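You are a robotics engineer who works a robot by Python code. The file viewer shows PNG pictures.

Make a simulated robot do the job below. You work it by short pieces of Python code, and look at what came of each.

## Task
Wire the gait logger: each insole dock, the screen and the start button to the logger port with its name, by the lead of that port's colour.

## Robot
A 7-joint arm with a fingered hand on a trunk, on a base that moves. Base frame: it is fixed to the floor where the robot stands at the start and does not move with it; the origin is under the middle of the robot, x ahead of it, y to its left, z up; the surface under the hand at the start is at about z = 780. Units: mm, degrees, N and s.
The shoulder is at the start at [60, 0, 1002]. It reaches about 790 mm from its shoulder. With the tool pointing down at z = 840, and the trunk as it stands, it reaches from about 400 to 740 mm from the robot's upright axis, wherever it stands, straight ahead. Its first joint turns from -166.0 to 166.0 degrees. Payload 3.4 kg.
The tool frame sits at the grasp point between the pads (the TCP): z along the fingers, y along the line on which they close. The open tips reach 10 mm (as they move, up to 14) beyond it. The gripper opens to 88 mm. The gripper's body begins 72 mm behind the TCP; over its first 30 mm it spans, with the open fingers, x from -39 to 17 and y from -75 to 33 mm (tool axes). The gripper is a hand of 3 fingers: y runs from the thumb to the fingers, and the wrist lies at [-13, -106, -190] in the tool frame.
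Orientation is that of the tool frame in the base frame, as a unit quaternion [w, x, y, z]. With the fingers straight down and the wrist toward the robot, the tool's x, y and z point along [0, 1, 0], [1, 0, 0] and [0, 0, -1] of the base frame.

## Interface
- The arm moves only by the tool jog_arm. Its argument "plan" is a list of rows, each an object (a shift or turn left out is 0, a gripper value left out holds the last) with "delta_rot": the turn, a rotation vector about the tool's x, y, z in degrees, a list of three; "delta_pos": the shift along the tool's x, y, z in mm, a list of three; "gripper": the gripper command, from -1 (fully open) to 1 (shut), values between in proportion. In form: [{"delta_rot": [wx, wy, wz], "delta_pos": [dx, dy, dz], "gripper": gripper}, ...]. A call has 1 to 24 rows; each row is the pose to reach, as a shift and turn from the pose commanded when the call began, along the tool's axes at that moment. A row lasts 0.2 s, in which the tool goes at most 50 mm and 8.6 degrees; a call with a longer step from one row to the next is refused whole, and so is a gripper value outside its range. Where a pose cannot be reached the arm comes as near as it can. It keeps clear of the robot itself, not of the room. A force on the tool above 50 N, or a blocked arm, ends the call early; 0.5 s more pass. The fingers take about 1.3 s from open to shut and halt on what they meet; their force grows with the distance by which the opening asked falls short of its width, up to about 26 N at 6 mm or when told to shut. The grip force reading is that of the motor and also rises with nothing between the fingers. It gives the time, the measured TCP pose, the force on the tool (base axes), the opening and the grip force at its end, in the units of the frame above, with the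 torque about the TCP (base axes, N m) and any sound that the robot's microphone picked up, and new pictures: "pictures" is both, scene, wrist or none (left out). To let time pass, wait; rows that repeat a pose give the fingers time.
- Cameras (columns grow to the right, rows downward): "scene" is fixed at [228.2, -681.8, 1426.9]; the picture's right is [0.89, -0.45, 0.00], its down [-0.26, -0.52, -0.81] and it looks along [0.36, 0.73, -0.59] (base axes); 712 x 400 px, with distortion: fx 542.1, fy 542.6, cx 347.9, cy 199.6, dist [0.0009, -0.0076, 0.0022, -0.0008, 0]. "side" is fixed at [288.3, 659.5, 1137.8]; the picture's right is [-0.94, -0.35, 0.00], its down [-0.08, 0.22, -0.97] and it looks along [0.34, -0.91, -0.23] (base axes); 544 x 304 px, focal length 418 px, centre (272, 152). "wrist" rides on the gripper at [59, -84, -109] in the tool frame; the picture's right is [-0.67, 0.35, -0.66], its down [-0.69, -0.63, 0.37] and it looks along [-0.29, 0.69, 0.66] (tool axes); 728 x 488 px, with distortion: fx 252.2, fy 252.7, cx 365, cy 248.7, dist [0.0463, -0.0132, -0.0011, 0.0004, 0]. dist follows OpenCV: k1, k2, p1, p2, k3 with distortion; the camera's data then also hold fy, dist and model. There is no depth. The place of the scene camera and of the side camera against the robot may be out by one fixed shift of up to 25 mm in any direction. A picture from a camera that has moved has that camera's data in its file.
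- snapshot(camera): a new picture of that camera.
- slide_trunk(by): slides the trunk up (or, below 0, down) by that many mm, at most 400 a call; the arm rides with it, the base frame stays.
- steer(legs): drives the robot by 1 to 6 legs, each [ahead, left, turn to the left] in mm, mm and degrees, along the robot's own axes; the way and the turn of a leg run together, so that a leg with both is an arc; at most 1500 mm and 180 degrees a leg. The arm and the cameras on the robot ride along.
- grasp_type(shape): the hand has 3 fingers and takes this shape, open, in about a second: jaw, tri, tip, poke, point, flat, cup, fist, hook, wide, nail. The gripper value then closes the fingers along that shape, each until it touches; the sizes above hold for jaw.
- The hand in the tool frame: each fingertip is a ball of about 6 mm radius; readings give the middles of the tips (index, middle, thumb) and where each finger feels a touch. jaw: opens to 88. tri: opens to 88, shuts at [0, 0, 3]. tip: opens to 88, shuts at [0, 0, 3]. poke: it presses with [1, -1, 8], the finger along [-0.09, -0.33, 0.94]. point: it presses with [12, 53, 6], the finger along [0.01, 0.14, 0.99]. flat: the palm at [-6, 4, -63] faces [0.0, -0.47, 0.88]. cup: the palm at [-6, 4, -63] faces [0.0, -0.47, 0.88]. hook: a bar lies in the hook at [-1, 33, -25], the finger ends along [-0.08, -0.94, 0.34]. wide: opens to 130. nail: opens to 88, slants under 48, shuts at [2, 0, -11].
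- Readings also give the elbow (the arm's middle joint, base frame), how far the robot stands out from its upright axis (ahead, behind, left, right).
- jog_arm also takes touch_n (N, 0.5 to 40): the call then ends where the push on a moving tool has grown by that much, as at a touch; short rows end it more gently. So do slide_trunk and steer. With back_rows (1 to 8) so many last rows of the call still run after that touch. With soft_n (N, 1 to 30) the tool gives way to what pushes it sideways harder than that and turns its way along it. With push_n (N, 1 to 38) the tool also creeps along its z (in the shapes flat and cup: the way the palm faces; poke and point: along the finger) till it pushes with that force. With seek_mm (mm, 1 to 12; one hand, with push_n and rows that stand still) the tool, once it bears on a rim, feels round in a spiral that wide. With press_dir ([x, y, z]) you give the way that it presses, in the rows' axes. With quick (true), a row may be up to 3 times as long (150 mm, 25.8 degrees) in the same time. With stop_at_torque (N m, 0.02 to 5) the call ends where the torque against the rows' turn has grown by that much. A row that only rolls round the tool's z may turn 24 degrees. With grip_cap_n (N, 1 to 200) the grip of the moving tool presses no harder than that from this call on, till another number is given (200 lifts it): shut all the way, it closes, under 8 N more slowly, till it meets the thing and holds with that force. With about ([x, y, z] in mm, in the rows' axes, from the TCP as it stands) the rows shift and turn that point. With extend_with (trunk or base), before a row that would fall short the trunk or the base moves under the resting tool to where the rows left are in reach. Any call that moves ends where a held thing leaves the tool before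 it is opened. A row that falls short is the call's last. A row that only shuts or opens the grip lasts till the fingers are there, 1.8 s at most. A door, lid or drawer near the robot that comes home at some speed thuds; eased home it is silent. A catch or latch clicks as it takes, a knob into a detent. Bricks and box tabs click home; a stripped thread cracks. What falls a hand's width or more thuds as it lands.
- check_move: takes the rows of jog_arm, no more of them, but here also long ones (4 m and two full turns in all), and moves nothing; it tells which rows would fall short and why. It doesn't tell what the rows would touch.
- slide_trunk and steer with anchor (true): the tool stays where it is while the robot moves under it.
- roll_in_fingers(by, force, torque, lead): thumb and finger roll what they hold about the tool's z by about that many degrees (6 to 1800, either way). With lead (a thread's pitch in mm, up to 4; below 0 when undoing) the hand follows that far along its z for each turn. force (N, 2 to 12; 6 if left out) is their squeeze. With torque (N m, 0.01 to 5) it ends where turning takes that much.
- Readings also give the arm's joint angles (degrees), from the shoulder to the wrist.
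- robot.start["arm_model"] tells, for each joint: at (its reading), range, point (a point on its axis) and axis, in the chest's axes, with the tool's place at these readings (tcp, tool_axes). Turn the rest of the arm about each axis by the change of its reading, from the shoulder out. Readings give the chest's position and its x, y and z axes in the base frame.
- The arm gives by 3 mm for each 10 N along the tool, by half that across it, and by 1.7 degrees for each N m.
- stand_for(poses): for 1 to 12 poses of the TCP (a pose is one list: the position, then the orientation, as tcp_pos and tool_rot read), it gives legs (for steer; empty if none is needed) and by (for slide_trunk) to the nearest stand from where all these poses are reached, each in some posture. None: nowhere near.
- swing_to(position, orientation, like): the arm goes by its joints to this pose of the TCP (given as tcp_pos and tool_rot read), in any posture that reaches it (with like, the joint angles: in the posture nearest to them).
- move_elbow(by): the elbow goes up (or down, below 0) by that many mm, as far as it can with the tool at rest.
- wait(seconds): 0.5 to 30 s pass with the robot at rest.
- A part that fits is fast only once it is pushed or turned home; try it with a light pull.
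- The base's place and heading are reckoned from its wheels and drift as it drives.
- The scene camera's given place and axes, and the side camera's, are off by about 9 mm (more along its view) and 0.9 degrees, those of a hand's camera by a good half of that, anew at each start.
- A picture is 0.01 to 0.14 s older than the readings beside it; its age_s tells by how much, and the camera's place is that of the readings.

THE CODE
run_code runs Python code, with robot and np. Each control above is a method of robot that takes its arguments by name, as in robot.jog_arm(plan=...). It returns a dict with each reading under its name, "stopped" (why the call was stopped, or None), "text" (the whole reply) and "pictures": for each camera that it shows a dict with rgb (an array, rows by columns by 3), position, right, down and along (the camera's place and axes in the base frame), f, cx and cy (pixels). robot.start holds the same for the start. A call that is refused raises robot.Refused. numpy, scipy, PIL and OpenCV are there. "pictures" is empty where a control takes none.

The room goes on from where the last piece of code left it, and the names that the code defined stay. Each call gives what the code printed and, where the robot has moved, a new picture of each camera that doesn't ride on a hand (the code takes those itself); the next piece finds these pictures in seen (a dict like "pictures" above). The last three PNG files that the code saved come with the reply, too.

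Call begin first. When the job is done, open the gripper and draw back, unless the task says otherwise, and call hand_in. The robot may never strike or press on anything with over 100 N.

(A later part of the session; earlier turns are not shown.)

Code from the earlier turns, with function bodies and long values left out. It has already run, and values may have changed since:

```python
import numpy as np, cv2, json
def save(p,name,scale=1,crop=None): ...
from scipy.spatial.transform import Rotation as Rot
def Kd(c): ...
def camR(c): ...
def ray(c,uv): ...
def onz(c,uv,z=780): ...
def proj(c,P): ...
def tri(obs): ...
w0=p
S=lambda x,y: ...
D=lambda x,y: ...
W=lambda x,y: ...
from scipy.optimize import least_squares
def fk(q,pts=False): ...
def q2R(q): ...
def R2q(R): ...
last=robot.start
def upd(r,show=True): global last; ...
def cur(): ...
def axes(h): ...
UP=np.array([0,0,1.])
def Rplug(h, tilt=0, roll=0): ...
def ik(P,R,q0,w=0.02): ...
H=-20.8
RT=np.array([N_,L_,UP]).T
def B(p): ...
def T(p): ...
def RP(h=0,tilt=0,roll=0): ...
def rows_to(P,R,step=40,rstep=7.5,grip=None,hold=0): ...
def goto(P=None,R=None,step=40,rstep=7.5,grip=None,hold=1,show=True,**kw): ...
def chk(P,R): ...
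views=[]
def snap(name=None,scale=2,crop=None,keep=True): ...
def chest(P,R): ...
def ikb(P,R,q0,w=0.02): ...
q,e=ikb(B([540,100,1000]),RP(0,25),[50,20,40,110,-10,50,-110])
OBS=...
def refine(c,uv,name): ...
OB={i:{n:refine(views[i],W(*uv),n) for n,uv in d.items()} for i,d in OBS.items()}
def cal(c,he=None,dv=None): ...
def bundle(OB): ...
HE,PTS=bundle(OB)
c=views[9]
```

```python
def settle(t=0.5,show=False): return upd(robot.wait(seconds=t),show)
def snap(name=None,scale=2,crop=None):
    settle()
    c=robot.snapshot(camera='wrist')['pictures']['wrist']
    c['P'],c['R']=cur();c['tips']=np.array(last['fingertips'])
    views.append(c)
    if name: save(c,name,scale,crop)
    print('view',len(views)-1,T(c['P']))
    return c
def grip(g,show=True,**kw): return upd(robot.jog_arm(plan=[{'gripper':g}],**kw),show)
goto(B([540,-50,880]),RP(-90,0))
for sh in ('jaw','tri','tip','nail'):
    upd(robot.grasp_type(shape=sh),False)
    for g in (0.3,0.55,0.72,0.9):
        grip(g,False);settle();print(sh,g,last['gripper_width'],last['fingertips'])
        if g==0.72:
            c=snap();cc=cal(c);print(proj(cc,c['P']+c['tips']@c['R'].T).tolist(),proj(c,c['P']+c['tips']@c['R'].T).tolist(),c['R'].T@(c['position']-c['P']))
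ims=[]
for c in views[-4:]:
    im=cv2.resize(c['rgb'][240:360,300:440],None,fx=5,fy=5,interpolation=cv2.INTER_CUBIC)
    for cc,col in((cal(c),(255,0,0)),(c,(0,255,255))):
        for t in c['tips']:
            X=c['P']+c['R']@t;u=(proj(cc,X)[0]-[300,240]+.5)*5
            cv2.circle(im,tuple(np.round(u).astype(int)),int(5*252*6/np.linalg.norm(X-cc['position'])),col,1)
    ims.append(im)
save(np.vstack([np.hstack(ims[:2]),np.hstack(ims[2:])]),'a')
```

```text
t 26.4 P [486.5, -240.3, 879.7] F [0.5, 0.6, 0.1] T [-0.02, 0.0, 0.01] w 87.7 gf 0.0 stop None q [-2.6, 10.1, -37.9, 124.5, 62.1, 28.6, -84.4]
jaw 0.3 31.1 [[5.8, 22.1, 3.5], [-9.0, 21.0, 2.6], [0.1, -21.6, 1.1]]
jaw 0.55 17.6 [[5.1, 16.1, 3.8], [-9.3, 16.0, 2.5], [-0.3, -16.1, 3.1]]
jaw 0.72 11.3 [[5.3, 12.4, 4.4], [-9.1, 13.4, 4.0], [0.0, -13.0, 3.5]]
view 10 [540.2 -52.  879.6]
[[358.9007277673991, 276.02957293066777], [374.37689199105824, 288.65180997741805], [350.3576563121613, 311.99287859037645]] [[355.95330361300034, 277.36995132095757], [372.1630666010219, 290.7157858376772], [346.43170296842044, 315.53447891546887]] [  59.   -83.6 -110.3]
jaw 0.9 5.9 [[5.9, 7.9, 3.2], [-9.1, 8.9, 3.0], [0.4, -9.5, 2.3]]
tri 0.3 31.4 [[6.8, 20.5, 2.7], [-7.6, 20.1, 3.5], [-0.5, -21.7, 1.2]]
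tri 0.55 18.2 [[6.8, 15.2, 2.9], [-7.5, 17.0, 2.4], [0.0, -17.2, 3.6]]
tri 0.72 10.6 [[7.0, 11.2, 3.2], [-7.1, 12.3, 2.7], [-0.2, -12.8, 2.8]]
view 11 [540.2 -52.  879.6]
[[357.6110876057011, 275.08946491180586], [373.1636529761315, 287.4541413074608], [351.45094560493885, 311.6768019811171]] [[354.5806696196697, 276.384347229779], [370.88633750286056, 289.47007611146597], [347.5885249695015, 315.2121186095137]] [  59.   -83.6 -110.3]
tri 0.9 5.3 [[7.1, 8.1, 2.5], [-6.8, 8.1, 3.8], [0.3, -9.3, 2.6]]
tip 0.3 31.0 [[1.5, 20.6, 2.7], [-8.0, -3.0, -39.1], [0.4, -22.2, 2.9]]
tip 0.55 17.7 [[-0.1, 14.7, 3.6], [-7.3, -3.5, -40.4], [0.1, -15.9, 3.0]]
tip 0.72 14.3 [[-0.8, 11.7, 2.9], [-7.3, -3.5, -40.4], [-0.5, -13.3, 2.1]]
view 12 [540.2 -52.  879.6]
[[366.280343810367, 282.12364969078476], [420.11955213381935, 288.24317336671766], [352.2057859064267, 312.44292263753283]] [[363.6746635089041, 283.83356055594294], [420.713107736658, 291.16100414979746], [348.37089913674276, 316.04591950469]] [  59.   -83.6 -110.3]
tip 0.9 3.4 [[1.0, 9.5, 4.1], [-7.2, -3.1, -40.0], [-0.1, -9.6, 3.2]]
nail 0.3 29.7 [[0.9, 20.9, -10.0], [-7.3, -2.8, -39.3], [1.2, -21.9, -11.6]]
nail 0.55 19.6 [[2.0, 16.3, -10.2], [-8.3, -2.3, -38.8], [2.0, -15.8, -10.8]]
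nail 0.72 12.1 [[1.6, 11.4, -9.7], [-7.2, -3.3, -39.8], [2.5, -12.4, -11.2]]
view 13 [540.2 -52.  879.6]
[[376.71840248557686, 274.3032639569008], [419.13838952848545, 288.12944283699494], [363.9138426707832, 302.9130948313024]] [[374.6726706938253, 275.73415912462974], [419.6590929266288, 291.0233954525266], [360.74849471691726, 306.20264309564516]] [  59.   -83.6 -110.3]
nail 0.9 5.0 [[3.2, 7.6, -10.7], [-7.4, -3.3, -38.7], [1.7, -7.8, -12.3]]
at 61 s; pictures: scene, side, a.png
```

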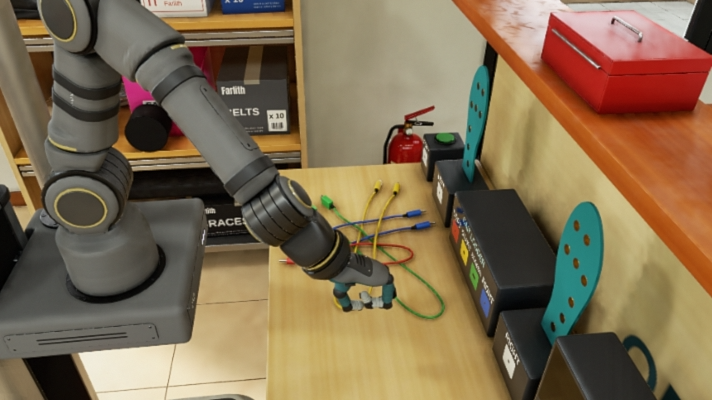

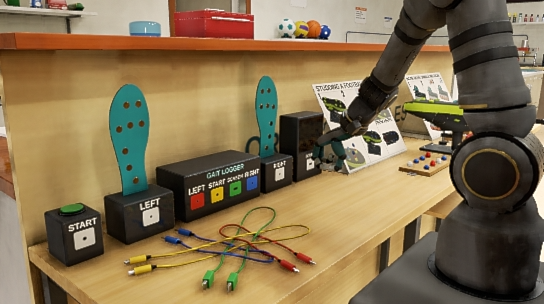

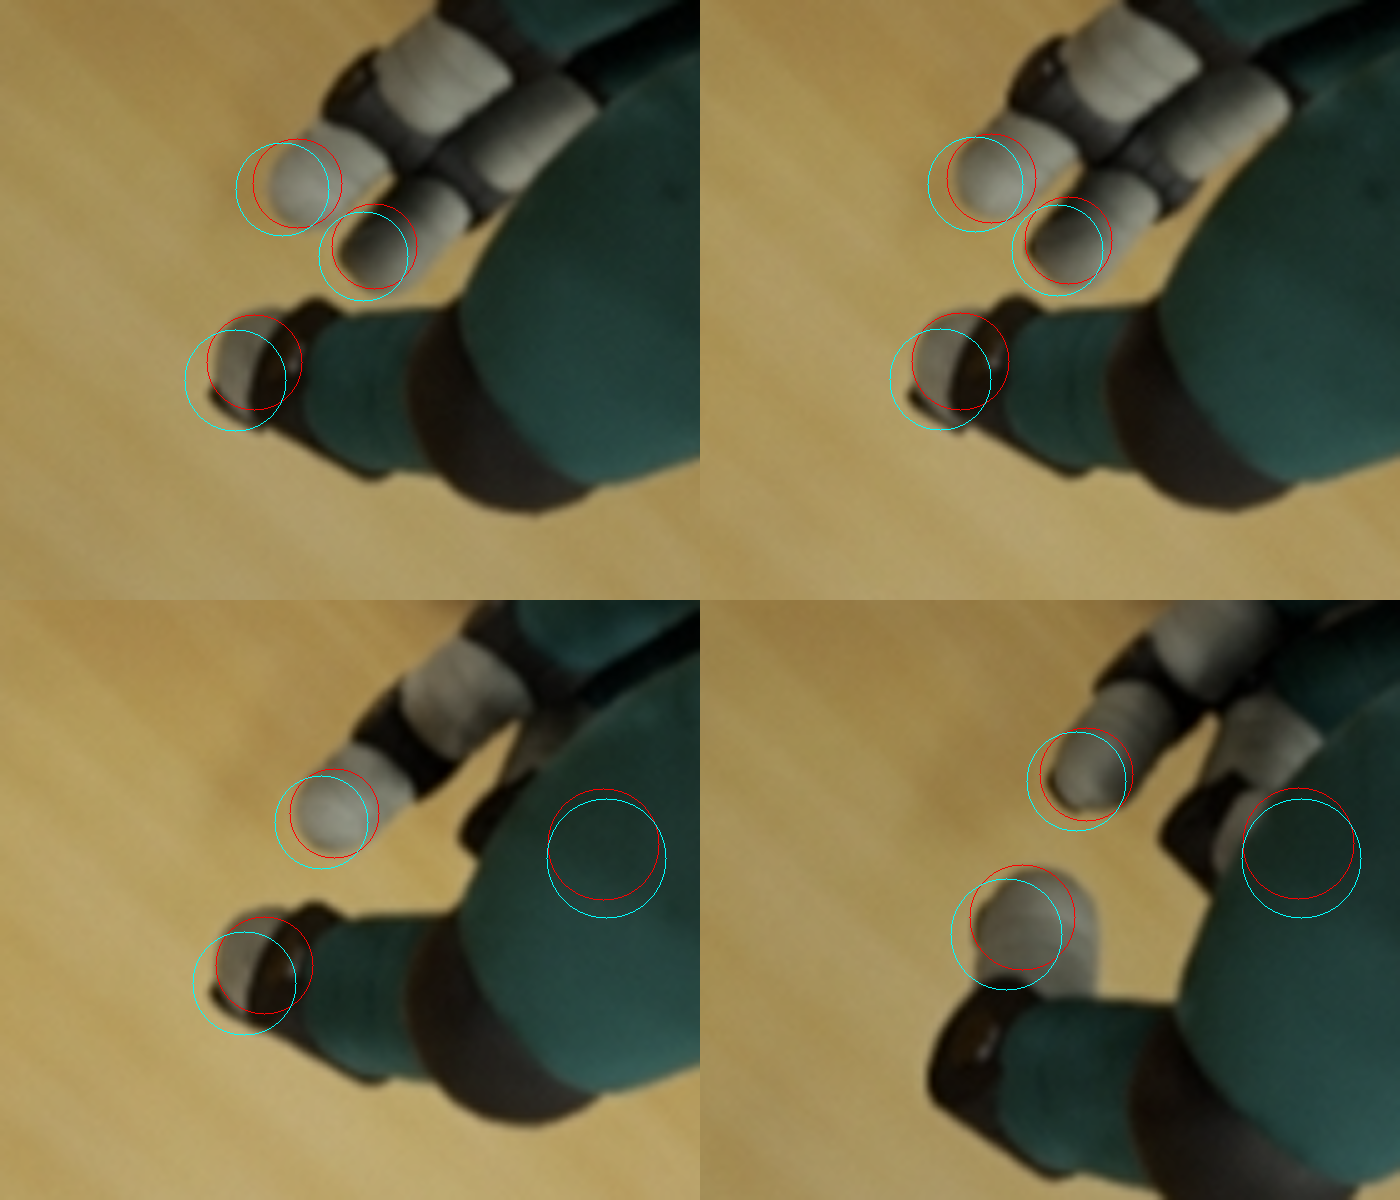

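```python
upd(robot.grasp_type(shape='tri'),False);grip(0.45,False)
goto(B([540,-50,805]),RP(-90,0));settle()
def touch(d,f=3,step=2.0,**kw):
    P0,R0=cur();d=R0.T@np.array(d,float);n=int(min(24,max(1,np.ceil(np.linalg.norm(d)/step))))
    r=upd(robot.jog_arm(plan=[{'delta_pos':(d*(i+1)/n).tolist()} for i in range(n)],touch_n=f,**kw),False)
    print('touch',T(cur()[0]),'F',T(r['ft_force']),'stop',r['stopped']);return r
r=touch([0,0,-24],2,1.2);print(r['text']);r=settle();print(r['text'])
goto(B([540,-50,860]))
def crops(lst,name,sz=60,sc=7):
    ims=[]
    for i,uv in lst:
        u,v=int(uv[0]),int(uv[1]);im=np.pad(views[i]['rgb'],((sz,sz),(sz,sz),(0,0)))[v+sz//2:v+sz//2+sz,u+sz//2:u+sz//2+sz]
        im=cv2.resize(im,None,fx=sc,fy=sc,interpolation=cv2.INTER_CUBIC);ims.append(im)
    while len(ims)%3: ims.append(ims[0]*0)
    save(np.vstack([np.hstack(ims[k:k+3]) for k in range(0,len(ims),3)]),name)
print('table',[T(onz(cal(views[7]),W(*uv),780)) for uv in[(281,265),(458,332)]],[T(onz(cal(views[8]),W(*uv),780)) for uv in[(88,401),(425,430),(488,436)]])
print(T(tri([(cal(views[7]),W(458,333)),(cal(views[6]),W(678,415))])[0]),T(tri([(cal(views[5]),W(620,324)),(cal(views[8]),W(425,431)),(cal(views[7]),W(708,424))])[0]))
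```

```text
t 64.6 P [480.8, -238.6, 804.2] F [0.2, -0.3, -0.4] T [0.01, -0.03, 0.01] w 22.5 gf 0.1 stop None q [3.8, 23.3, -32.2, 126.8, 93.4, 29.6, -114.1]
OFF by 6.3 time_s: 64.6
tcp_pos: [480.8, -238.6, 804.2]
tool_rot: [-0.002, 0.825, 0.566, 0.001]
ft_force: [0.2, -0.3, -0.4]
torque: [0.01, -0.03, 0.01]
gripper_width: 22.5
finger_force: 0.1
shape: tri
fingertips: [[7.2, 18.0, 4.8], [-8.0, 17.5, 2.9], [-0.3, -18.0, 3.3]]
joint angles: [3.8, 23.3, -32.2, 126.8, 
touch [539.3 -50.5 791. ] F [-0.9 -0.2  1. ] stop stopped in row 16: the force on the tool changed by as much as was asked; the commanded pose now lies on the row's line, as far along as the tool got
time_s: 68.8
tcp_pos: [486.2, -238.7, 791.0]
tool_rot: [-0.002, 0.825, 0.566, 0.001]
ft_force: [-0.9, 0.1, 1.0]
torque: [0.0, 0.04, -0.04]
gripper_width: 22.5
finger_force: 0.1
shape: tri
fingertips: [[7.2, 18.0, 4.8], [-8.0, 17.5, 2.9], [0.1, -19.2, 3.2]]
touch: [-, -, [3.1, -21.6, 9.8]]
joint angles: [4.3, 26.1, -30.9, 126.2, 98.3, 29.8, -117.9]
elbow: [315.6, -30.5, 1221.2]
joints allow a turn about the tool's z of: [360.0, -190.0]
trunk travel left (down, up): [-475.0, 115.0]
robot x, y, heading: [138.8, 63.3, -20.3]
stands out: [484.0, 274.0, 274.0, 268.0]
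chest position: [136.4, 67.0, 1002.1]
chest axes: [[0.9372, -0.3489, 0.0004], [0.3489, 0.9372, -0.0003], [-0.0003, 0.0004, 1.0]]
stopped in row 16: the force on the tool changed by as much as was asked; the commanded pose now lies on the row's line, as far along as the tool got
time_s: 69.3
tcp_pos: [486.4, -238.7, 790.9]
tool_rot: [-0.001, 0.825, 0.566, 0.001]
ft_force: [0.4, -0.4, 1.6]
mean force: [0.07, 0.27, 0.51]
torque: [0.01, -0.03, 0.01]
gripper_width: 25.9
finger_force: 0.1
shape: tri
fingertips: [[7.1, 17.0, 3.2], [-8.0, 17.5, 2.9], [0.0, -18.9, 1.7]]
touch: [[7.9, 18.5, 10.0], -, -]
joint angles: [4.3, 26.1, -30.9, 126.2, 98.5, 29.9, -118.1]
elbow: [315.6, -30.5, 1221.2]
trunk travel left (down, up): [-475.0, 115.0]
robot x, y, heading: [138.8, 63.3, -20.3]
stands out: [484.0, 274.0, 274.0, 268.0]
chest position: [136.5, 67.0, 1002.2]
chest axes: [[0.9372, -0.3489, 0.0004], [0.3489, 0.9372, -0.0003], [-0.0002, 0.0004, 1.0]]
t 70.5 P [488.2, -239.2, 858.9] F [-0.6, 0.2, 0.2] T [0.0, 0.01, 0.02] w 23.2 gf 0.0 stop None q [-0.8, 13.5, -35.9, 125.6, 71.3, 27.9, -92.4]
table [array([742. , 455.7, 780. ]), array([741.6, 387.8, 780. ])] [array([740.4, 343.9, 780. ]), array([740.3, 229.3, 780. ]), array([739.9, 199.5, 780. ])]
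[738.7 388.1 783.2] [735.2 229.3 787.3]
at 70 s; pictures: scene, side
```

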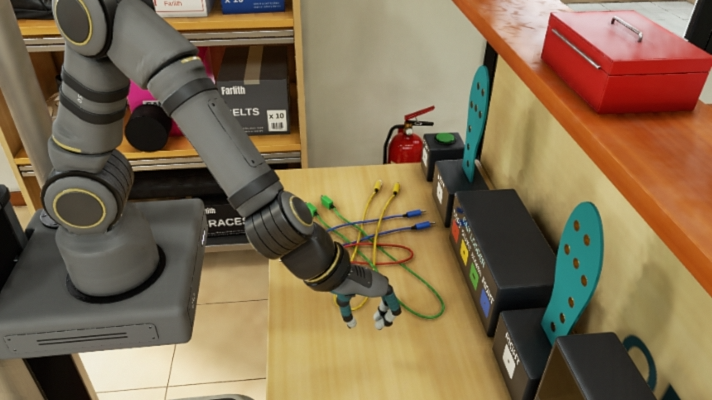

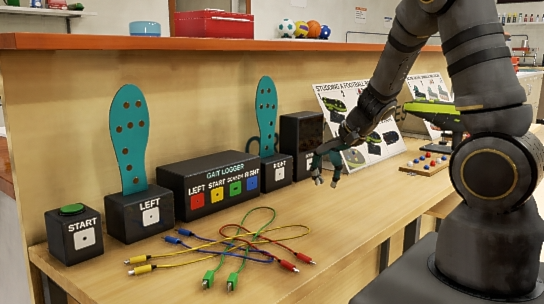

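```python
crops([(9,W(473,232)),(9,W(318,102)),(9,W(594,333)),(2,W(673,802)),(6,W(240,630)),(6,W(70,770)),(7,W(560,845)),(7,W(470,510)),(8,W(285,510))],'a',70,7)
```

```text
at 70 s; pictures: a.png
```

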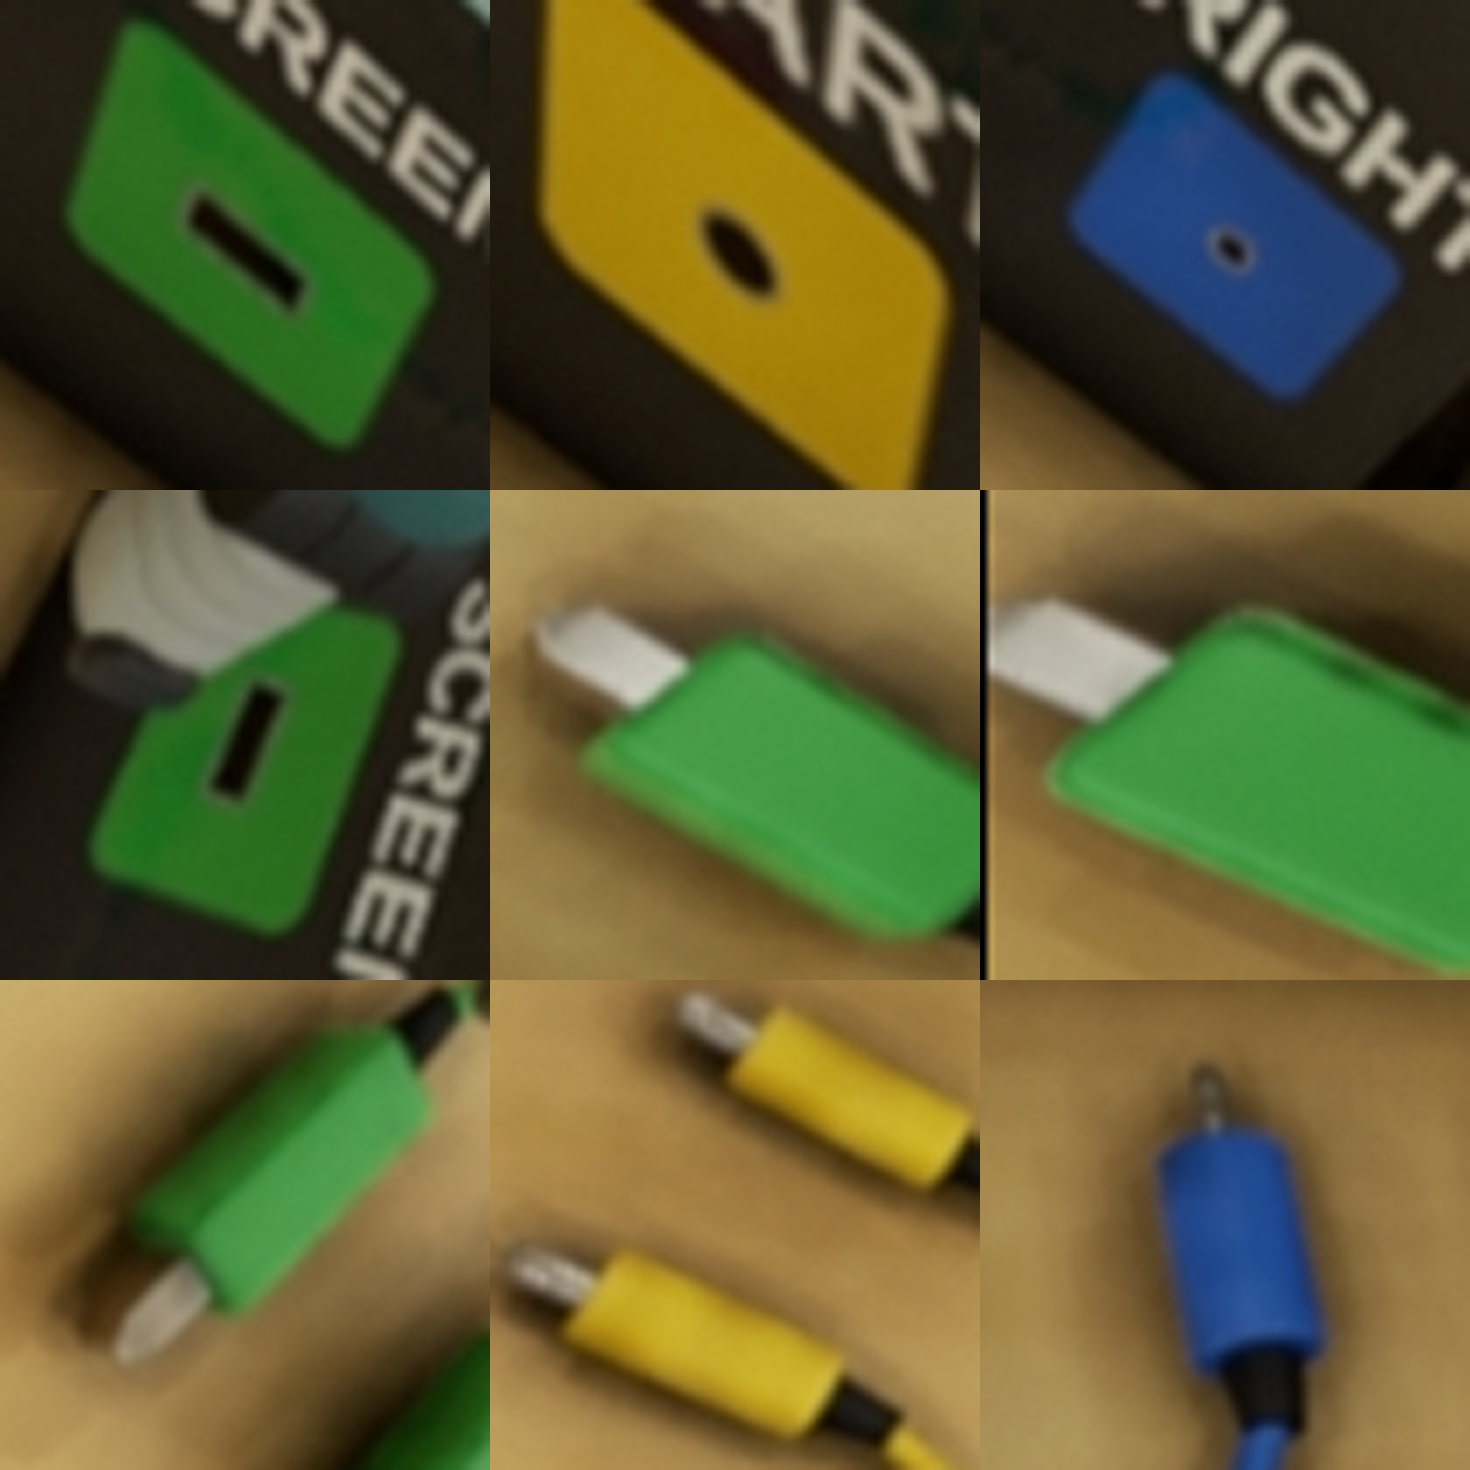

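```python
def score(im,col):
    im=im.astype(float)+8;r,g,b=im[...,0],im[...,1],im[...,2]
    if col=='r': return (r-2*g+0.4*b)/(r+g+b)*1.0+0.12
    if col=='b': return (b-r)/(r+g+b)-0.02
    if col=='g': return (g-r)/(r+g+b)-0.06
    if col=='y': return (g-2.2*b)/(r+g+b)-0.09
def circ(n=20): a=np.linspace(0,2*np.pi,n,endpoint=False);return np.cos(a),np.sin(a)
def frame(d,roll=0):
    d=np.array(d,float);d/=np.linalg.norm(d);s=np.cross(UP,d);s/=np.linalg.norm(s);u=np.cross(d,s)
    a=np.radians(roll);return d,s*np.cos(a)+u*np.sin(a),u*np.cos(a)-s*np.sin(a)
def cyl(C,d,a,b,r):
    d,s,u=frame(d);c,sn=circ();ring=r*(np.outer(c,s)+np.outer(sn,u));return np.vstack([C+d*a+ring,C+d*b+ring])
def box(C,d,a,b,w,h,roll):
    d,s,u=frame(d,roll);return np.array([C+d*k+s*i*w/2+u*j*h/2 for k in(a,b) for i in(-1,1) for j in(-1,1)])
def hull(c,V): 
    p=proj(c,V).astype(np.float32);return p[cv2.convexHull(p,returnPoints=False).ravel()].astype(float)
def sdist(poly,pts):
    e=np.roll(poly,-1,0)-poly;n=np.c_[e[:,1],-e[:,0]];n/=np.linalg.norm(n,axis=1)[:,None]+1e-12
    n*=np.sign(((poly-poly.mean(0))*n).sum(1))[:,None]
    return (pts@n.T-(poly*n).sum(1)).max(1)
def hd(h,p=0): h,p=np.radians([H+h,p]);return np.array([np.cos(h)*np.cos(p),np.sin(h)*np.cos(p),np.sin(p)])
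def overlay(lst,name,sz=80,sc=6,ncol=3):
    ims=[]
    for c,Vs,ctr in lst:
        u,v=np.round(proj(c,ctr)[0]).astype(int);u0,v0=u-sz//2,v-sz//2
        im=np.pad(c['rgb'],((400,400),(400,400),(0,0)))[v0+400:v0+400+sz,u0+400:u0+400+sz]
        if im.shape[:2]!=(sz,sz): im=np.zeros((sz,sz,3),np.uint8)
        im=cv2.resize(np.ascontiguousarray(im),None,fx=sc,fy=sc,interpolation=cv2.INTER_CUBIC)
        for V in Vs:
            V=np.atleast_2d(V)
            if len(V)==1: cv2.drawMarker(im,tuple(np.round((proj(c,V)[0]-[u0,v0]+.5)*sc-.5).astype(int)),(255,0,255),cv2.MARKER_CROSS,9,1)
            else: cv2.polylines(im,[np.round(((hull(c,V)-[u0,v0]+.5)*sc-.5)*8).astype(np.int32)],True,(0,255,255),1,cv2.LINE_AA,3)
        cv2.putText(im,f'{u0},{v0} x{sc}',(4,14),0,0.45,(255,255,255),1)
        ims.append(im)
    ncol=min(ncol,len(ims))
    while len(ims)%ncol: ims.append(ims[0]*0)
    save(np.vstack([np.hstack(ims[k:k+ncol]) for k in range(0,len(ims),ncol)]),name)
def contour(c,col,uv,rad=45,k=4):
    u,v=int(uv[0]),int(uv[1]);u0,v0=max(0,u-rad),max(0,v-rad)
    im=cv2.resize(c['rgb'][v0:v+rad,u0:u+rad],None,fx=k,fy=k,interpolation=cv2.INTER_CUBIC)
    m=(score(im,col)>0).astype(np.uint8)
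    n,lab=cv2.connectedComponents(m);ys,xs=np.nonzero(m)
    j=np.argmin((xs-(uv[0]-u0)*k)**2+(ys-(uv[1]-v0)*k)**2)
    cs,_=cv2.findContours((lab==lab[ys[j],xs[j]]).astype(np.uint8),cv2.RETR_EXTERNAL,cv2.CHAIN_APPROX_NONE)
    return (max(cs,key=len).reshape(-1,2)[::3]+.5)/k-.5+[u0,v0]
ims=[]
for i in (6,7):
    im=views[i]['rgb'].copy()
    for col,cc in zip('rbgy',[(255,0,255),(0,255,255),(255,255,255),(0,0,0)]):
        m=(score(views[i]['rgb'],col)>0);im[m]=cc
    ims.append(im)
save(np.hstack(ims),'a')
```

```text
at 70 s; pictures: a.png
```

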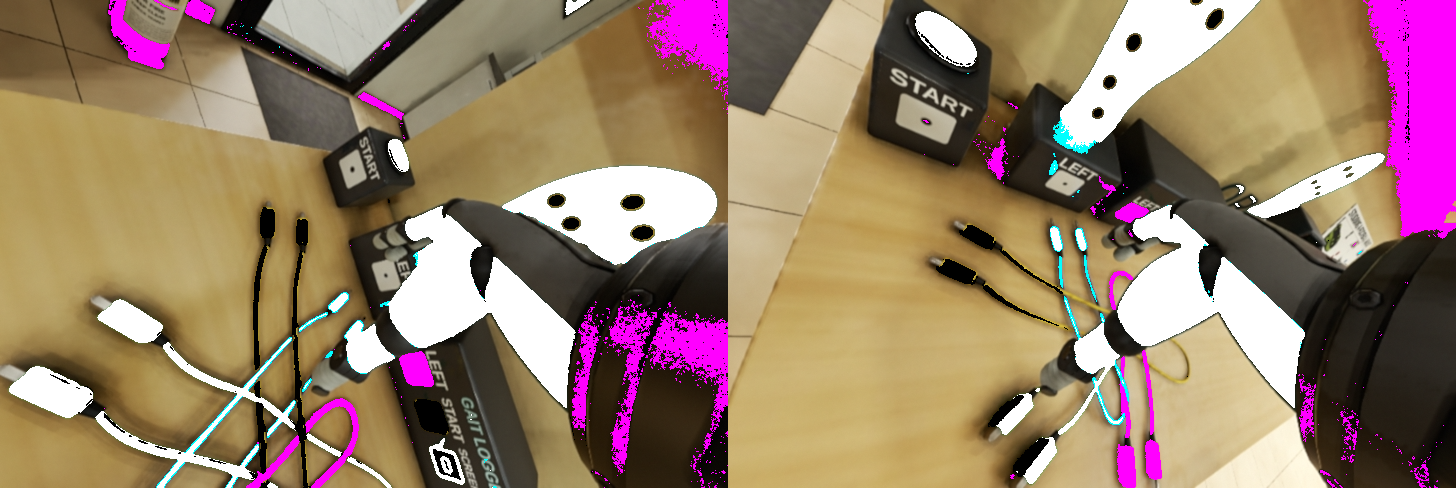

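```python
def shape(col,C,d,L,r,h=None,roll=0):
    return box(C,d,-L/2,L/2,r,h,roll) if col=='g' else cyl(C,d,-L/2,L/2,r)
def fitplug(col,seeds,h0,L0,r0,h2=None,roll0=0):
    cs=[cal(views[i]) for i in seeds];C0=tri([(c,W(*seeds[i])) for c,i in zip(cs,seeds)])[0]
    ct=[contour(c,col,W(*seeds[i])) for c,i in zip(cs,seeds)]
    def mk(x): return shape(col,x[:3],hd(x[3]),x[4],x[5],*(x[6:8] if col=='g' else ()))
    def f(x):
        V=mk(x);return np.concatenate([sdist(hull(c,V),p) for c,p in zip(cs,ct)])
    x0=np.r_[C0,h0,L0,r0,([h2,roll0] if col=='g' else [])]
    s=least_squares(f,x0,loss='soft_l1',f_scale=1.0);s=least_squares(f,s.x,loss='cauchy',f_scale=.4)
    x=s.x;print(col,T(x[:3]),x[3:],'med',np.median(abs(s.fun)).round(2))
    return x,[(c,[mk(x)],x[:3]) for c in cs]
ov=[]
PL={}
for n,args in dict(y1=('y',{0:(585,530),6:(537,445),7:(458,543)},65,28,6),y2=('y',{0:(597,576),5:(384,40),6:(605,462),7:(500,472)},65,28,6),
  b1=('b',{0:(543,690),1:(629,617),5:(516,241),6:(680,603),7:(656,476),8:(288,511)},0,28,6),b2=('b',{0:(516,754),1:(600,688),5:(561,316),7:(706,478),8:(403,499)},0,28,6),
  g1=('g',{0:(367,414),1:(431,210),2:(635,103),6:(100,783),7:(617,920)},120,30,12,20),g2=('g',{0:(443,445),1:(519,281),2:(675,168),6:(258,643),7:(568,828)},120,30,12,20)).items():
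    PL[n],o=fitplug(*args);ov+=o[-2:]
overlay(ov,'a',80,4,4)
```

```text
y [623.9 377.9 789.9] [65.7 24.2  6. ] med 0.82
y [662.5 364.1 789.6] [64.8 27.8  4.9] med 1.07
b [683.6 276.1 787.8] [-0.  27.9  6. ] med 1.3
b [691.6 237.  789.3] [ 0. 28.  6.] med 1.3
g [480.4 305.4 792.8] [119.9  26.6  11.9  19.9  -0.1] med 1.1
g [513.  327.2 792.1] [119.5  29.8  11.9  20.1   0. ] med 1.87
at 70 s; pictures: a.png
```

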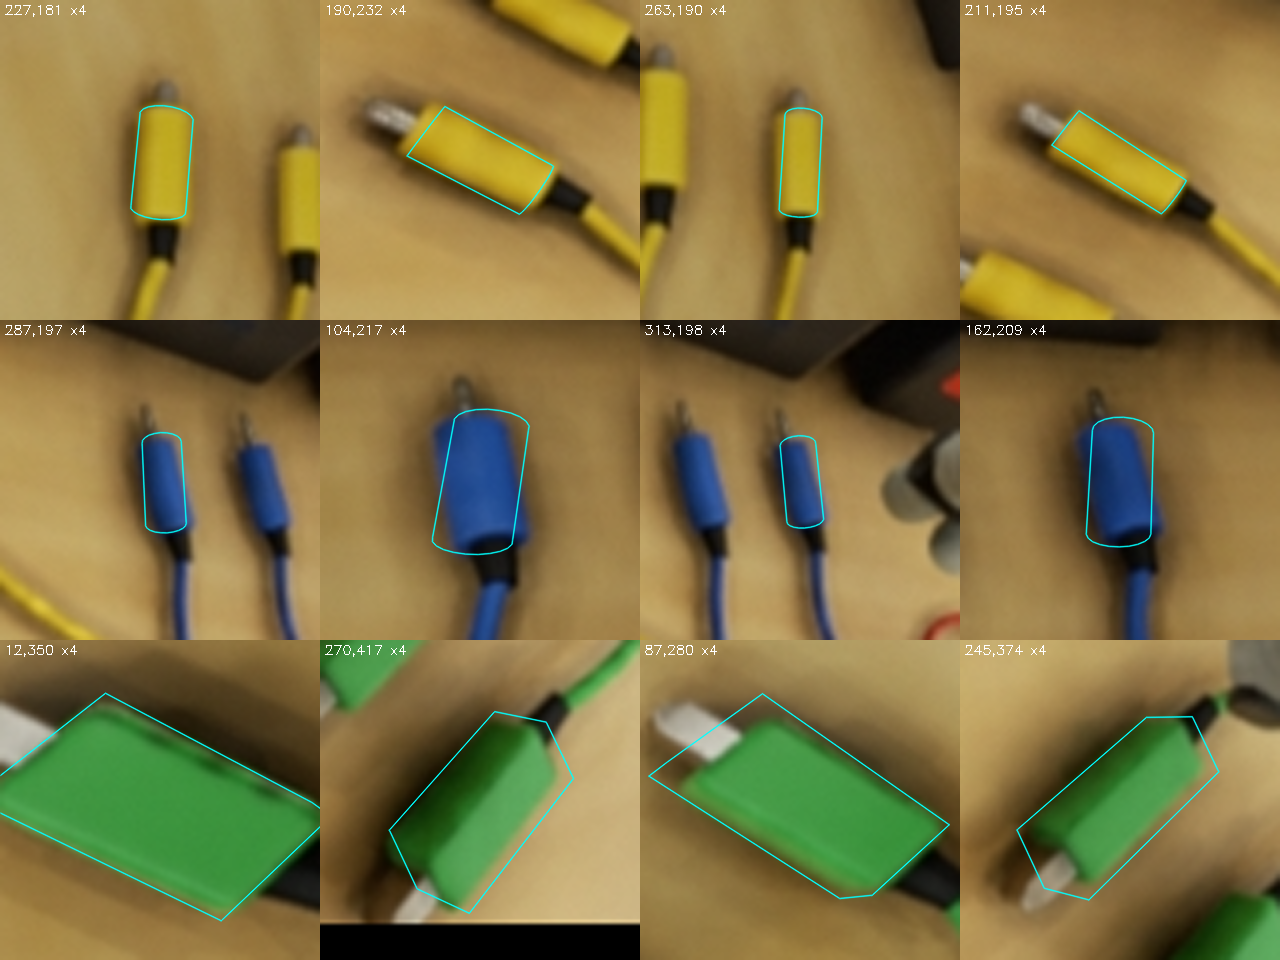

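```python
from scipy.ndimage import map_coordinates
def hull(c,V): 
    p=proj(c,V);return p[cv2.convexHull(p.astype(np.float32),returnPoints=False).ravel()]
def chan(im,col):
    im=im.astype(float);r,g,b=im[...,0],im[...,1],im[...,2]
    return {'r':r-1.4*g,'b':b-0.7*r,'g':g-0.85*r,'y':g-1.7*b}[col]
def edges(c,col,V,rng=3):
    poly=hull(c,V);ch=chan(c['rgb'],col);cl=np.vstack([poly,poly[:1]]);s=np.r_[0,np.cumsum(np.linalg.norm(np.diff(cl,axis=0),axis=1))]
    t=np.arange(0,s[-1],1.0);k=np.searchsorted(s,t,side='right')-1
    e=cl[k+1]-cl[k];e/=np.linalg.norm(e,axis=1)[:,None];p=cl[k]+e*(t-s[k])[:,None];n=np.c_[e[:,1],-e[:,0]];n*=np.sign(((p-poly.mean(0))*n).sum(1))[:,None]
    o=np.arange(-rng,rng+.01,.1);Q=p[:,None]+n[:,None]*o[None,:,None]
    v=map_coordinates(ch,[Q[...,1],Q[...,0]],order=3,mode='nearest');g=-np.gradient(v,axis=1);j=g.argmax(1);gm=g.max(1)
    ok=(j>0)&(j<len(o)-1)&(gm>0.35*np.percentile(gm,70))&(p[:,0]>2)&(p[:,0]<ch.shape[1]-3)&(p[:,1]>2)&(p[:,1]<ch.shape[0]-3)
    return Q[np.arange(len(p)),j][ok]
def efit(cs,col,mk,x0,prior=None,rngs=(4,3,2,1.5)):
    x=np.array(x0,float)
    for rg in rngs:
        ct=[edges(c,col,mk(x),rg) for c in cs]
        def f(x):
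            V=mk(x);r=np.concatenate([sdist(hull(c,V),p) for c,p in zip(cs,ct) if len(p)])
            return r if prior is None else np.r_[r,prior(x)]
        s=least_squares(f,x,loss='soft_l1',f_scale=.3);x=s.x
    return x,np.median(abs(s.fun))
def fitplug(col,seeds,h0,L0,r0,h2=None,roll0=0):
    cs=[cal(views[i]) for i in seeds];C0=tri([(c,W(*seeds[i])) for c,i in zip(cs,seeds)])[0]
    def mk(x): return shape(col,x[:3],hd(x[3]),x[4],x[5],*(x[6:8] if col=='g' else ()))
    x,m=efit(cs,col,mk,np.r_[C0,h0,L0,r0,([h2,roll0] if col=='g' else [])])
    print(col,T(x[:3]),x[3:],'med',m.round(2))
    return x,[(c,[mk(x)],x[:3]) for c in cs]
ov=[]
SE=dict(y1=('y',{0:(585,530),6:(537,445),7:(458,543)},65,28,6),y2=('y',{0:(597,576),5:(384,40),6:(605,462),7:(500,472)},65,28,6),
  b1=('b',{0:(543,690),1:(629,617),5:(516,241),6:(680,603),7:(656,476),8:(288,511)},10,28,6),b2=('b',{0:(516,754),1:(600,688),5:(561,316),7:(706,478),8:(403,499)},10,28,6),
  g1=('g',{0:(367,414),1:(431,210),2:(635,103),6:(100,783),7:(617,920)},120,27,11,17),g2=('g',{0:(443,445),1:(519,281),2:(675,168),6:(258,643),7:(568,828)},120,27,11,17))
for n,args in SE.items():
    PL[n],o=fitplug(*args);ov+=o[-2:]
overlay(ov,'a',80,4,4)
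```

```text
y [626.  377.7 787.4] [70.5 27.   5.5] med 0.25
y [663.5 363.  787.7] [69.7 28.2  5.6] med 0.38
b [683.7 276.4 788.2] [13.1 24.3  5.8] med 0.4
b [691.8 237.2 788.1] [13.2 26.7  5.9] med 0.33
g [480.6 304.7 791.6] [121.3  27.1  10.8  15.9  -3.8] med 0.31
g [513.8 326.2 791.3] [121.6  25.5  11.3  15.6   0.9] med 0.41
at 70 s; pictures: a.png
```

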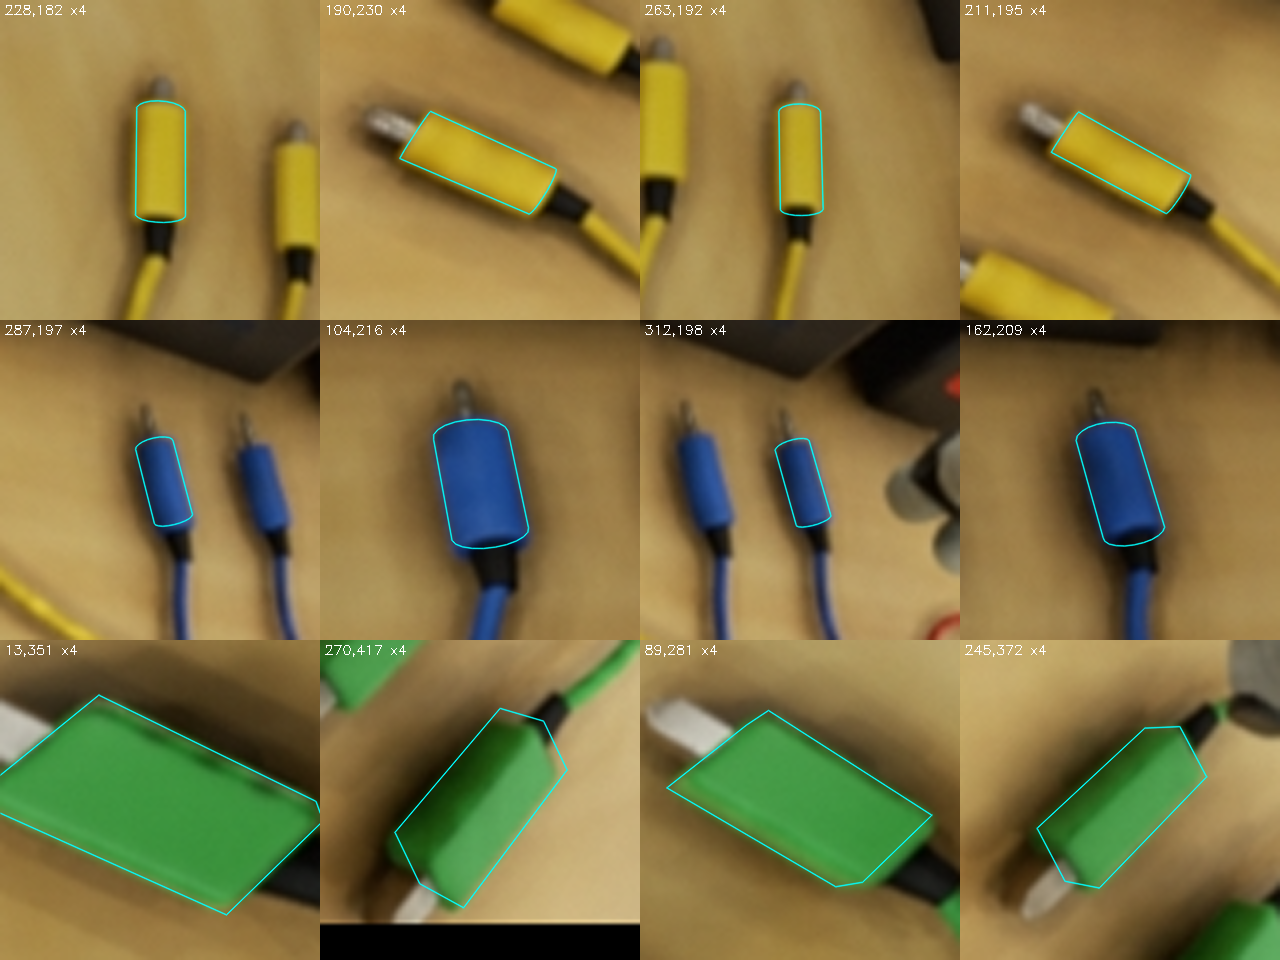

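```python
def RQ(h=0,tilt=0,roll=0): return Rplug(H+h+180,-tilt,-roll)
print(RT.T@RQ(0,15))
q=np.array([-60,45,-60,100,0,50,90.])
for n in ['START','LEFT','Lred','Lyel','Lgrn','Lblu','RIGHT']:
    P=PTS[n]-B([14,0,0]);q_,e=ikb(P,RQ(0,15),q);print(n,q_,round(e,1))
for n in ['y1','y2','b1','b2']:
    q_,e=ikb(PL[n][:3],RQ(PL[n][3],15),[-50,30,-40,110,20,40,20]);print(n,q_,round(e,1))
print(T(last['chest position']))
print(T(tri([(cal(views[4]),OB[4]['SCREEN']),(cal(w0),W(945,884))])[0]))
o,v=ray(cal(views[4]),OB[4]['SCREEN']);print(T(o+v*(826.6-o[2])/v[2]))
```

```text
[[ 1.  -0.   0.3]
 [-0.  -1.  -0. ]
 [ 0.3  0.  -1. ]]
START [-41.6  82.3 -14.   13.8 -23.7  87.6 133.6] 48.7
LEFT [-42.4  78.7 -50.9  31.1  10.4  83.2 119.5] 0.0
Lred [-45.8  66.7 -53.7  64.8   9.4  60.9 108.6] 0.0
Lyel [-42.6  64.  -54.2  71.7   9.3  53.9 103.4] 0.0
Lgrn [-37.4  62.2 -54.1  75.3   9.4  48.1  97.9] 0.0
Lblu [-30.4  61.5 -53.1  75.9   9.8  43.6  92.3] 0.0
RIGHT [-14.5  62.  -49.6  70.9  11.3  38.6  81.1] 0.0
y1 [-72.1  51.4 -46.8 100.   31.9  11.5  42.9] 0.0
y2 [-63.7  53.5 -43.7  92.7  31.   13.4  40.9] 0.0
b1 [-63.2  73.3 -60.9  70.8  21.2  55.5 104. ] 0.0
b2 [-61.2  72.3 -61.8  75.5  22.9  50.8  99.1] 0.0
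[ 103.8  111.1 1002.2]
[ 718.1 -245.2  832.6]
[ 726.4 -251.8  826.6]
at 70 s; pictures: none, as the robot has not moved
```

```python
def goto(P=None,R=None,step=40,rstep=7.5,grip=None,hold=1,show=True,fine=False,**kw):
    P0,R0=cur()
    P=P0 if P is None else np.array(P,float);R=R0 if R is None else R
    for k in range(8):
        rows=rows_to(P,R,step,rstep,grip,hold)
        fin=len(rows)<=24
        r=upd(robot.jog_arm(plan=rows[:24],**kw),False)
        if r['stopped']: print('STOP',r['text']);return r
        if fin:break
    settle()
    if fine:
        for k in range(2):
            if np.linalg.norm(cur()[0]-P)>0.5 or Rot.from_matrix(cur()[1].T@R).magnitude()>0.006:
                upd(robot.jog_arm(plan=rows_to(P,R,hold=1)),False);settle()
    e=np.linalg.norm(cur()[0]-P)
    if show or e>3: print('at',T(cur()[0]),'err',round(e,1),'F',T(last['mean force']) if 'mean force' in last else '','w',last['gripper_width'],'q',last['joint angles'],'z',last['chest position'][2])
    if 'heard' in r['text'] or 'sound' in r['text']: print(r['text'])
    return r
DIM={'y':(28,5.6),'b':(27,5.8),'r':(34,5.8)}
ZT=781.8
def graspP(C,h,tilt,back=2.5,z=791.5):
    R=RQ(h,tilt);P=np.array(C)-hd(h)*back-R[:,2]*3;P[2]=z;return P,R
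def relook(col,C,h,c=None,name='a'):
    c=cal(c or snap());L,r=DIM[col]
    mk=lambda x:shape(col,np.array([x[0],x[1],ZT+r]),hd(x[2]),L,r)
    x,m=efit([c],col,mk,[C[0],C[1],h]);C=np.array([x[0],x[1],ZT+r]);print('plug',T(C),round(x[2],1),round(m,2))
    overlay([(c,[mk(x)],C)],name,160,5);return C,x[2]
P,R=graspP(PL['y2'][:3],70,10)
goto(B([560,200,920]),RQ(70,10),grip=0.38)
goto(P+[0,0,40],R)
C,h=relook('y',PL['y2'][:3],70)
```

```text
at [559.2 200.7 920.4] err 1.2 F [-0.  -0.1  0.6] w 25.7 q [-12.8, -2.6, 3.4, 129.3, -40.4, 22.6, 73.4] z 1002.2
at [660.3 359.6 829.5] err 3.0 F [ 0.   0.  -0.2] w 25.7 q [-27.0, 38.6, 6.6, 90.7, -57.4, 32.1, 100.1] z 1001.4
view 14 [660.3 359.6 829.5]
plug [663.3 363.6 787.4] 69.8 0.3
at 76 s; pictures: scene, side, a.png
```

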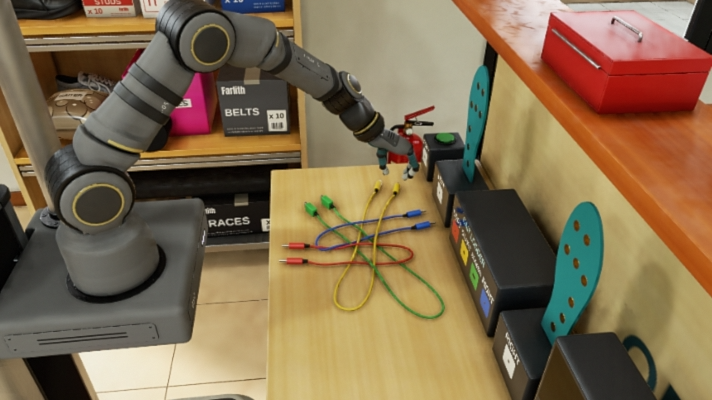

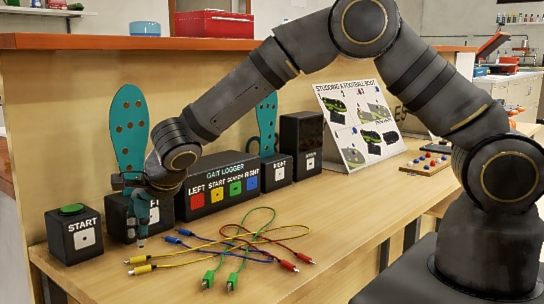

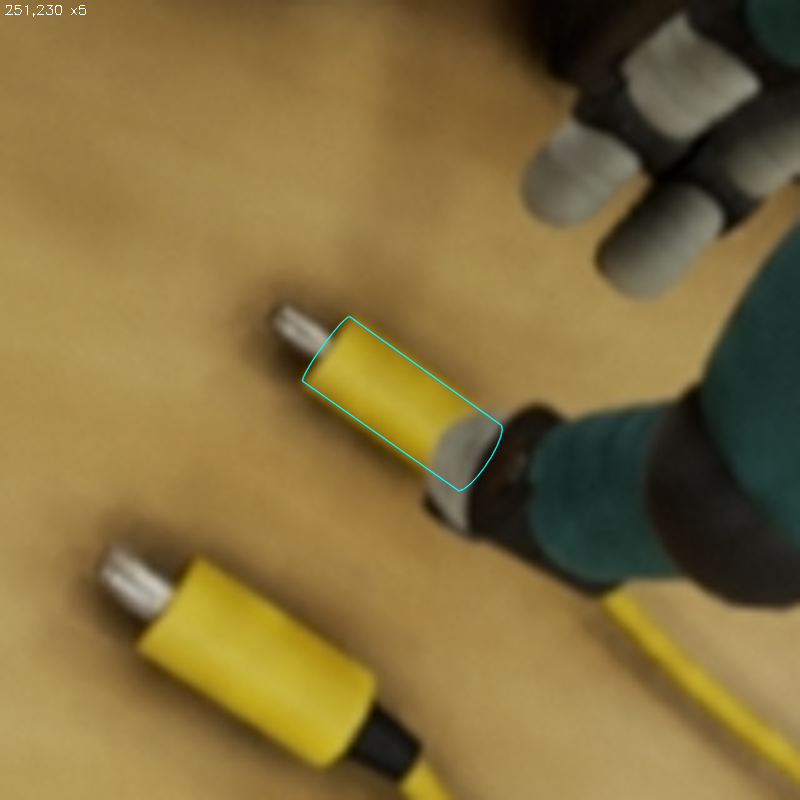

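```python
DIM['y']=(28,5.9);DIM['b']=(28,5.9);ZT=781.5
P,R=graspP(C,h,10)
goto(P+[0,0,8],R,step=15,fine=True)
touch([0,0,-12],2,1.0);settle();print(T(cur()[0]),last['mean force'],last['fingertips'],last.get('touch'))
r=grip(1,grip_cap_n=15);settle();print(last['text'])
c1=snap()
goto(cur()[0]+[0,0,25],step=6);print(last['text'])
c2=snap()
overlay([(cal(c),[cyl(C,hd(h),-14,14,5.9)] if c is c1 else [],c['P']) for c in(c1,c2)],'a',110,7)
```

```text
at [662.  362.3 800. ] err 1.6 F [-0.1  0.1  0. ] w 25.7 q [-29.0, 42.7, 4.0, 89.9, -60.1, 29.4, 104.4] z 1001.4
touch [661.9 362.3 792.1] F [ 0.2 -0.2  1.2] stop stopped in row 12: the force on the tool changed by as much as was asked; the commanded pose now lies on the row's line, as far along as the tool got
[661.7 362.8 792.2] [-0.5, -0.28, 1.71] [[7.2, 18.2, 3.9], [-7.9, 19.8, 4.2], [0.1, -20.6, 3.6]] [None, [-11.0, 17.9, 10.1], None]
t 85.5 P [747.0, 104.6, 791.9] F [0.1, -0.3, 1.6] T [0.03, 0.01, -0.02] w 4.9 gf 15.4 stop None q [-29.8, 43.6, 3.0, 90.0, -61.0, 28.5, 106.1]
time_s: 86.0
tcp_pos: [747.1, 104.4, 792.0]
tool_rot: [-0.038, 0.906, 0.413, 0.079]
ft_force: [-0.2, 0.8, 0.7]
mean force: [-0.03, 0.65, 1.52]
torque: [0.04, 0.02, 0.03]
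gripper_width: 4.8
finger_force: 15.2
shape: tri
fingertips: [[7.6, 7.9, 4.1], [-8.0, 10.7, 3.1], [0.5, -9.6, 3.1]]
touch: [[7.1, 4.8, 4.9], [-7.5, 5.8, 3.4], [-0.7, -6.7, 4.1]]
joint angles: [-29.8, 43.6, 3.0, 90.0, -61.0, 28.5, 106.0]
elbow: [395.1, 77.9, 1166.6]
trunk travel left (down, up): [-475.0, 115.0]
robot x, y, heading: [138.8, 63.3, -20.3]
stands out: [597.0, 274.0, 337.0, 268.0]
chest position: [138.3, 67.3, 1001.4]
chest axes: [[0.9372, -0.3489, 0.0003], [0.3489, 0.9372, -0.001], [0.0001, 0.001, 1.0]]
view 15 [661.3 362.9 792. ]
STOP time_s: 87.8
tcp_pos: [745.5, 103.0, 806.4]
tool_rot: [-0.037, 0.906, 0.413, 0.08]
ft_force: [-0.6, 0.1, -0.1]
torque: [0.0, -0.01, 0.02]
gripper_width: 0.0
finger_force: 7.3
shape: tri
fingertips: [[7.7, 3.1, 4.1], [-7.9, 3.2, 2.7], [0.4, -4.2, 1.5]]
joint angles: [-28.9, 41.5, 4.0, 90.5, -59.3, 29.7, 103.5]
elbow: [390.4, 77.6, 1173.3]
joints allow a turn about the tool's z of: [70.0, -140.0]
trunk travel left (down, up): [-475.0, 115.0]
robot x, y, heading: [138.8, 63.3, -20.3]
stands out: [592.0, 274.0, 336.0, 268.0]
chest position: [138.5, 67.3, 1001.4]
chest axes: [[0.9372, -0.3489, 0.0001], [0.3489, 0.9372, -0.001], [0.0003, 0.001, 1.0]]
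stopped in row 5: the held thing left the tool; the commanded pose is now the measured one
time_s: 87.8
tcp_pos: [745.5, 103.0, 806.4]
tool_rot: [-0.037, 0.906, 0.413, 0.08]
ft_force: [-0.6, 0.1, -0.1]
torque: [0.0, -0.01, 0.02]
gripper_width: 0.0
finger_force: 7.3
shape: tri
fingertips: [[7.7, 3.1, 4.1], [-7.9, 3.2, 2.7], [0.4, -4.2, 1.5]]
joint angles: [-28.9, 41.5, 4.0, 90.5, -59.3, 29.7, 103.5]
elbow: [390.4, 77.6, 1173.3]
joints allow a turn about the tool's z of: [70.0, -140.0]
trunk travel left (down, up): [-475.0, 115.0]
robot x, y, heading: [138.8, 63.3, -20.3]
stands out: [592.0, 274.0, 336.0, 268.0]
chest position: [138.5, 67.3, 1001.4]
chest axes: [[0.9372, -0.3489, 0.0001], [0.3489, 0.9372, -0.001], [0.0003, 0.001, 1.0]]
stopped in row 5: the held thing left the tool; the commanded pose is now the measured one
view 16 [660.3 361.1 806.3]
at 88 s; pictures: scene, side, a.png
```

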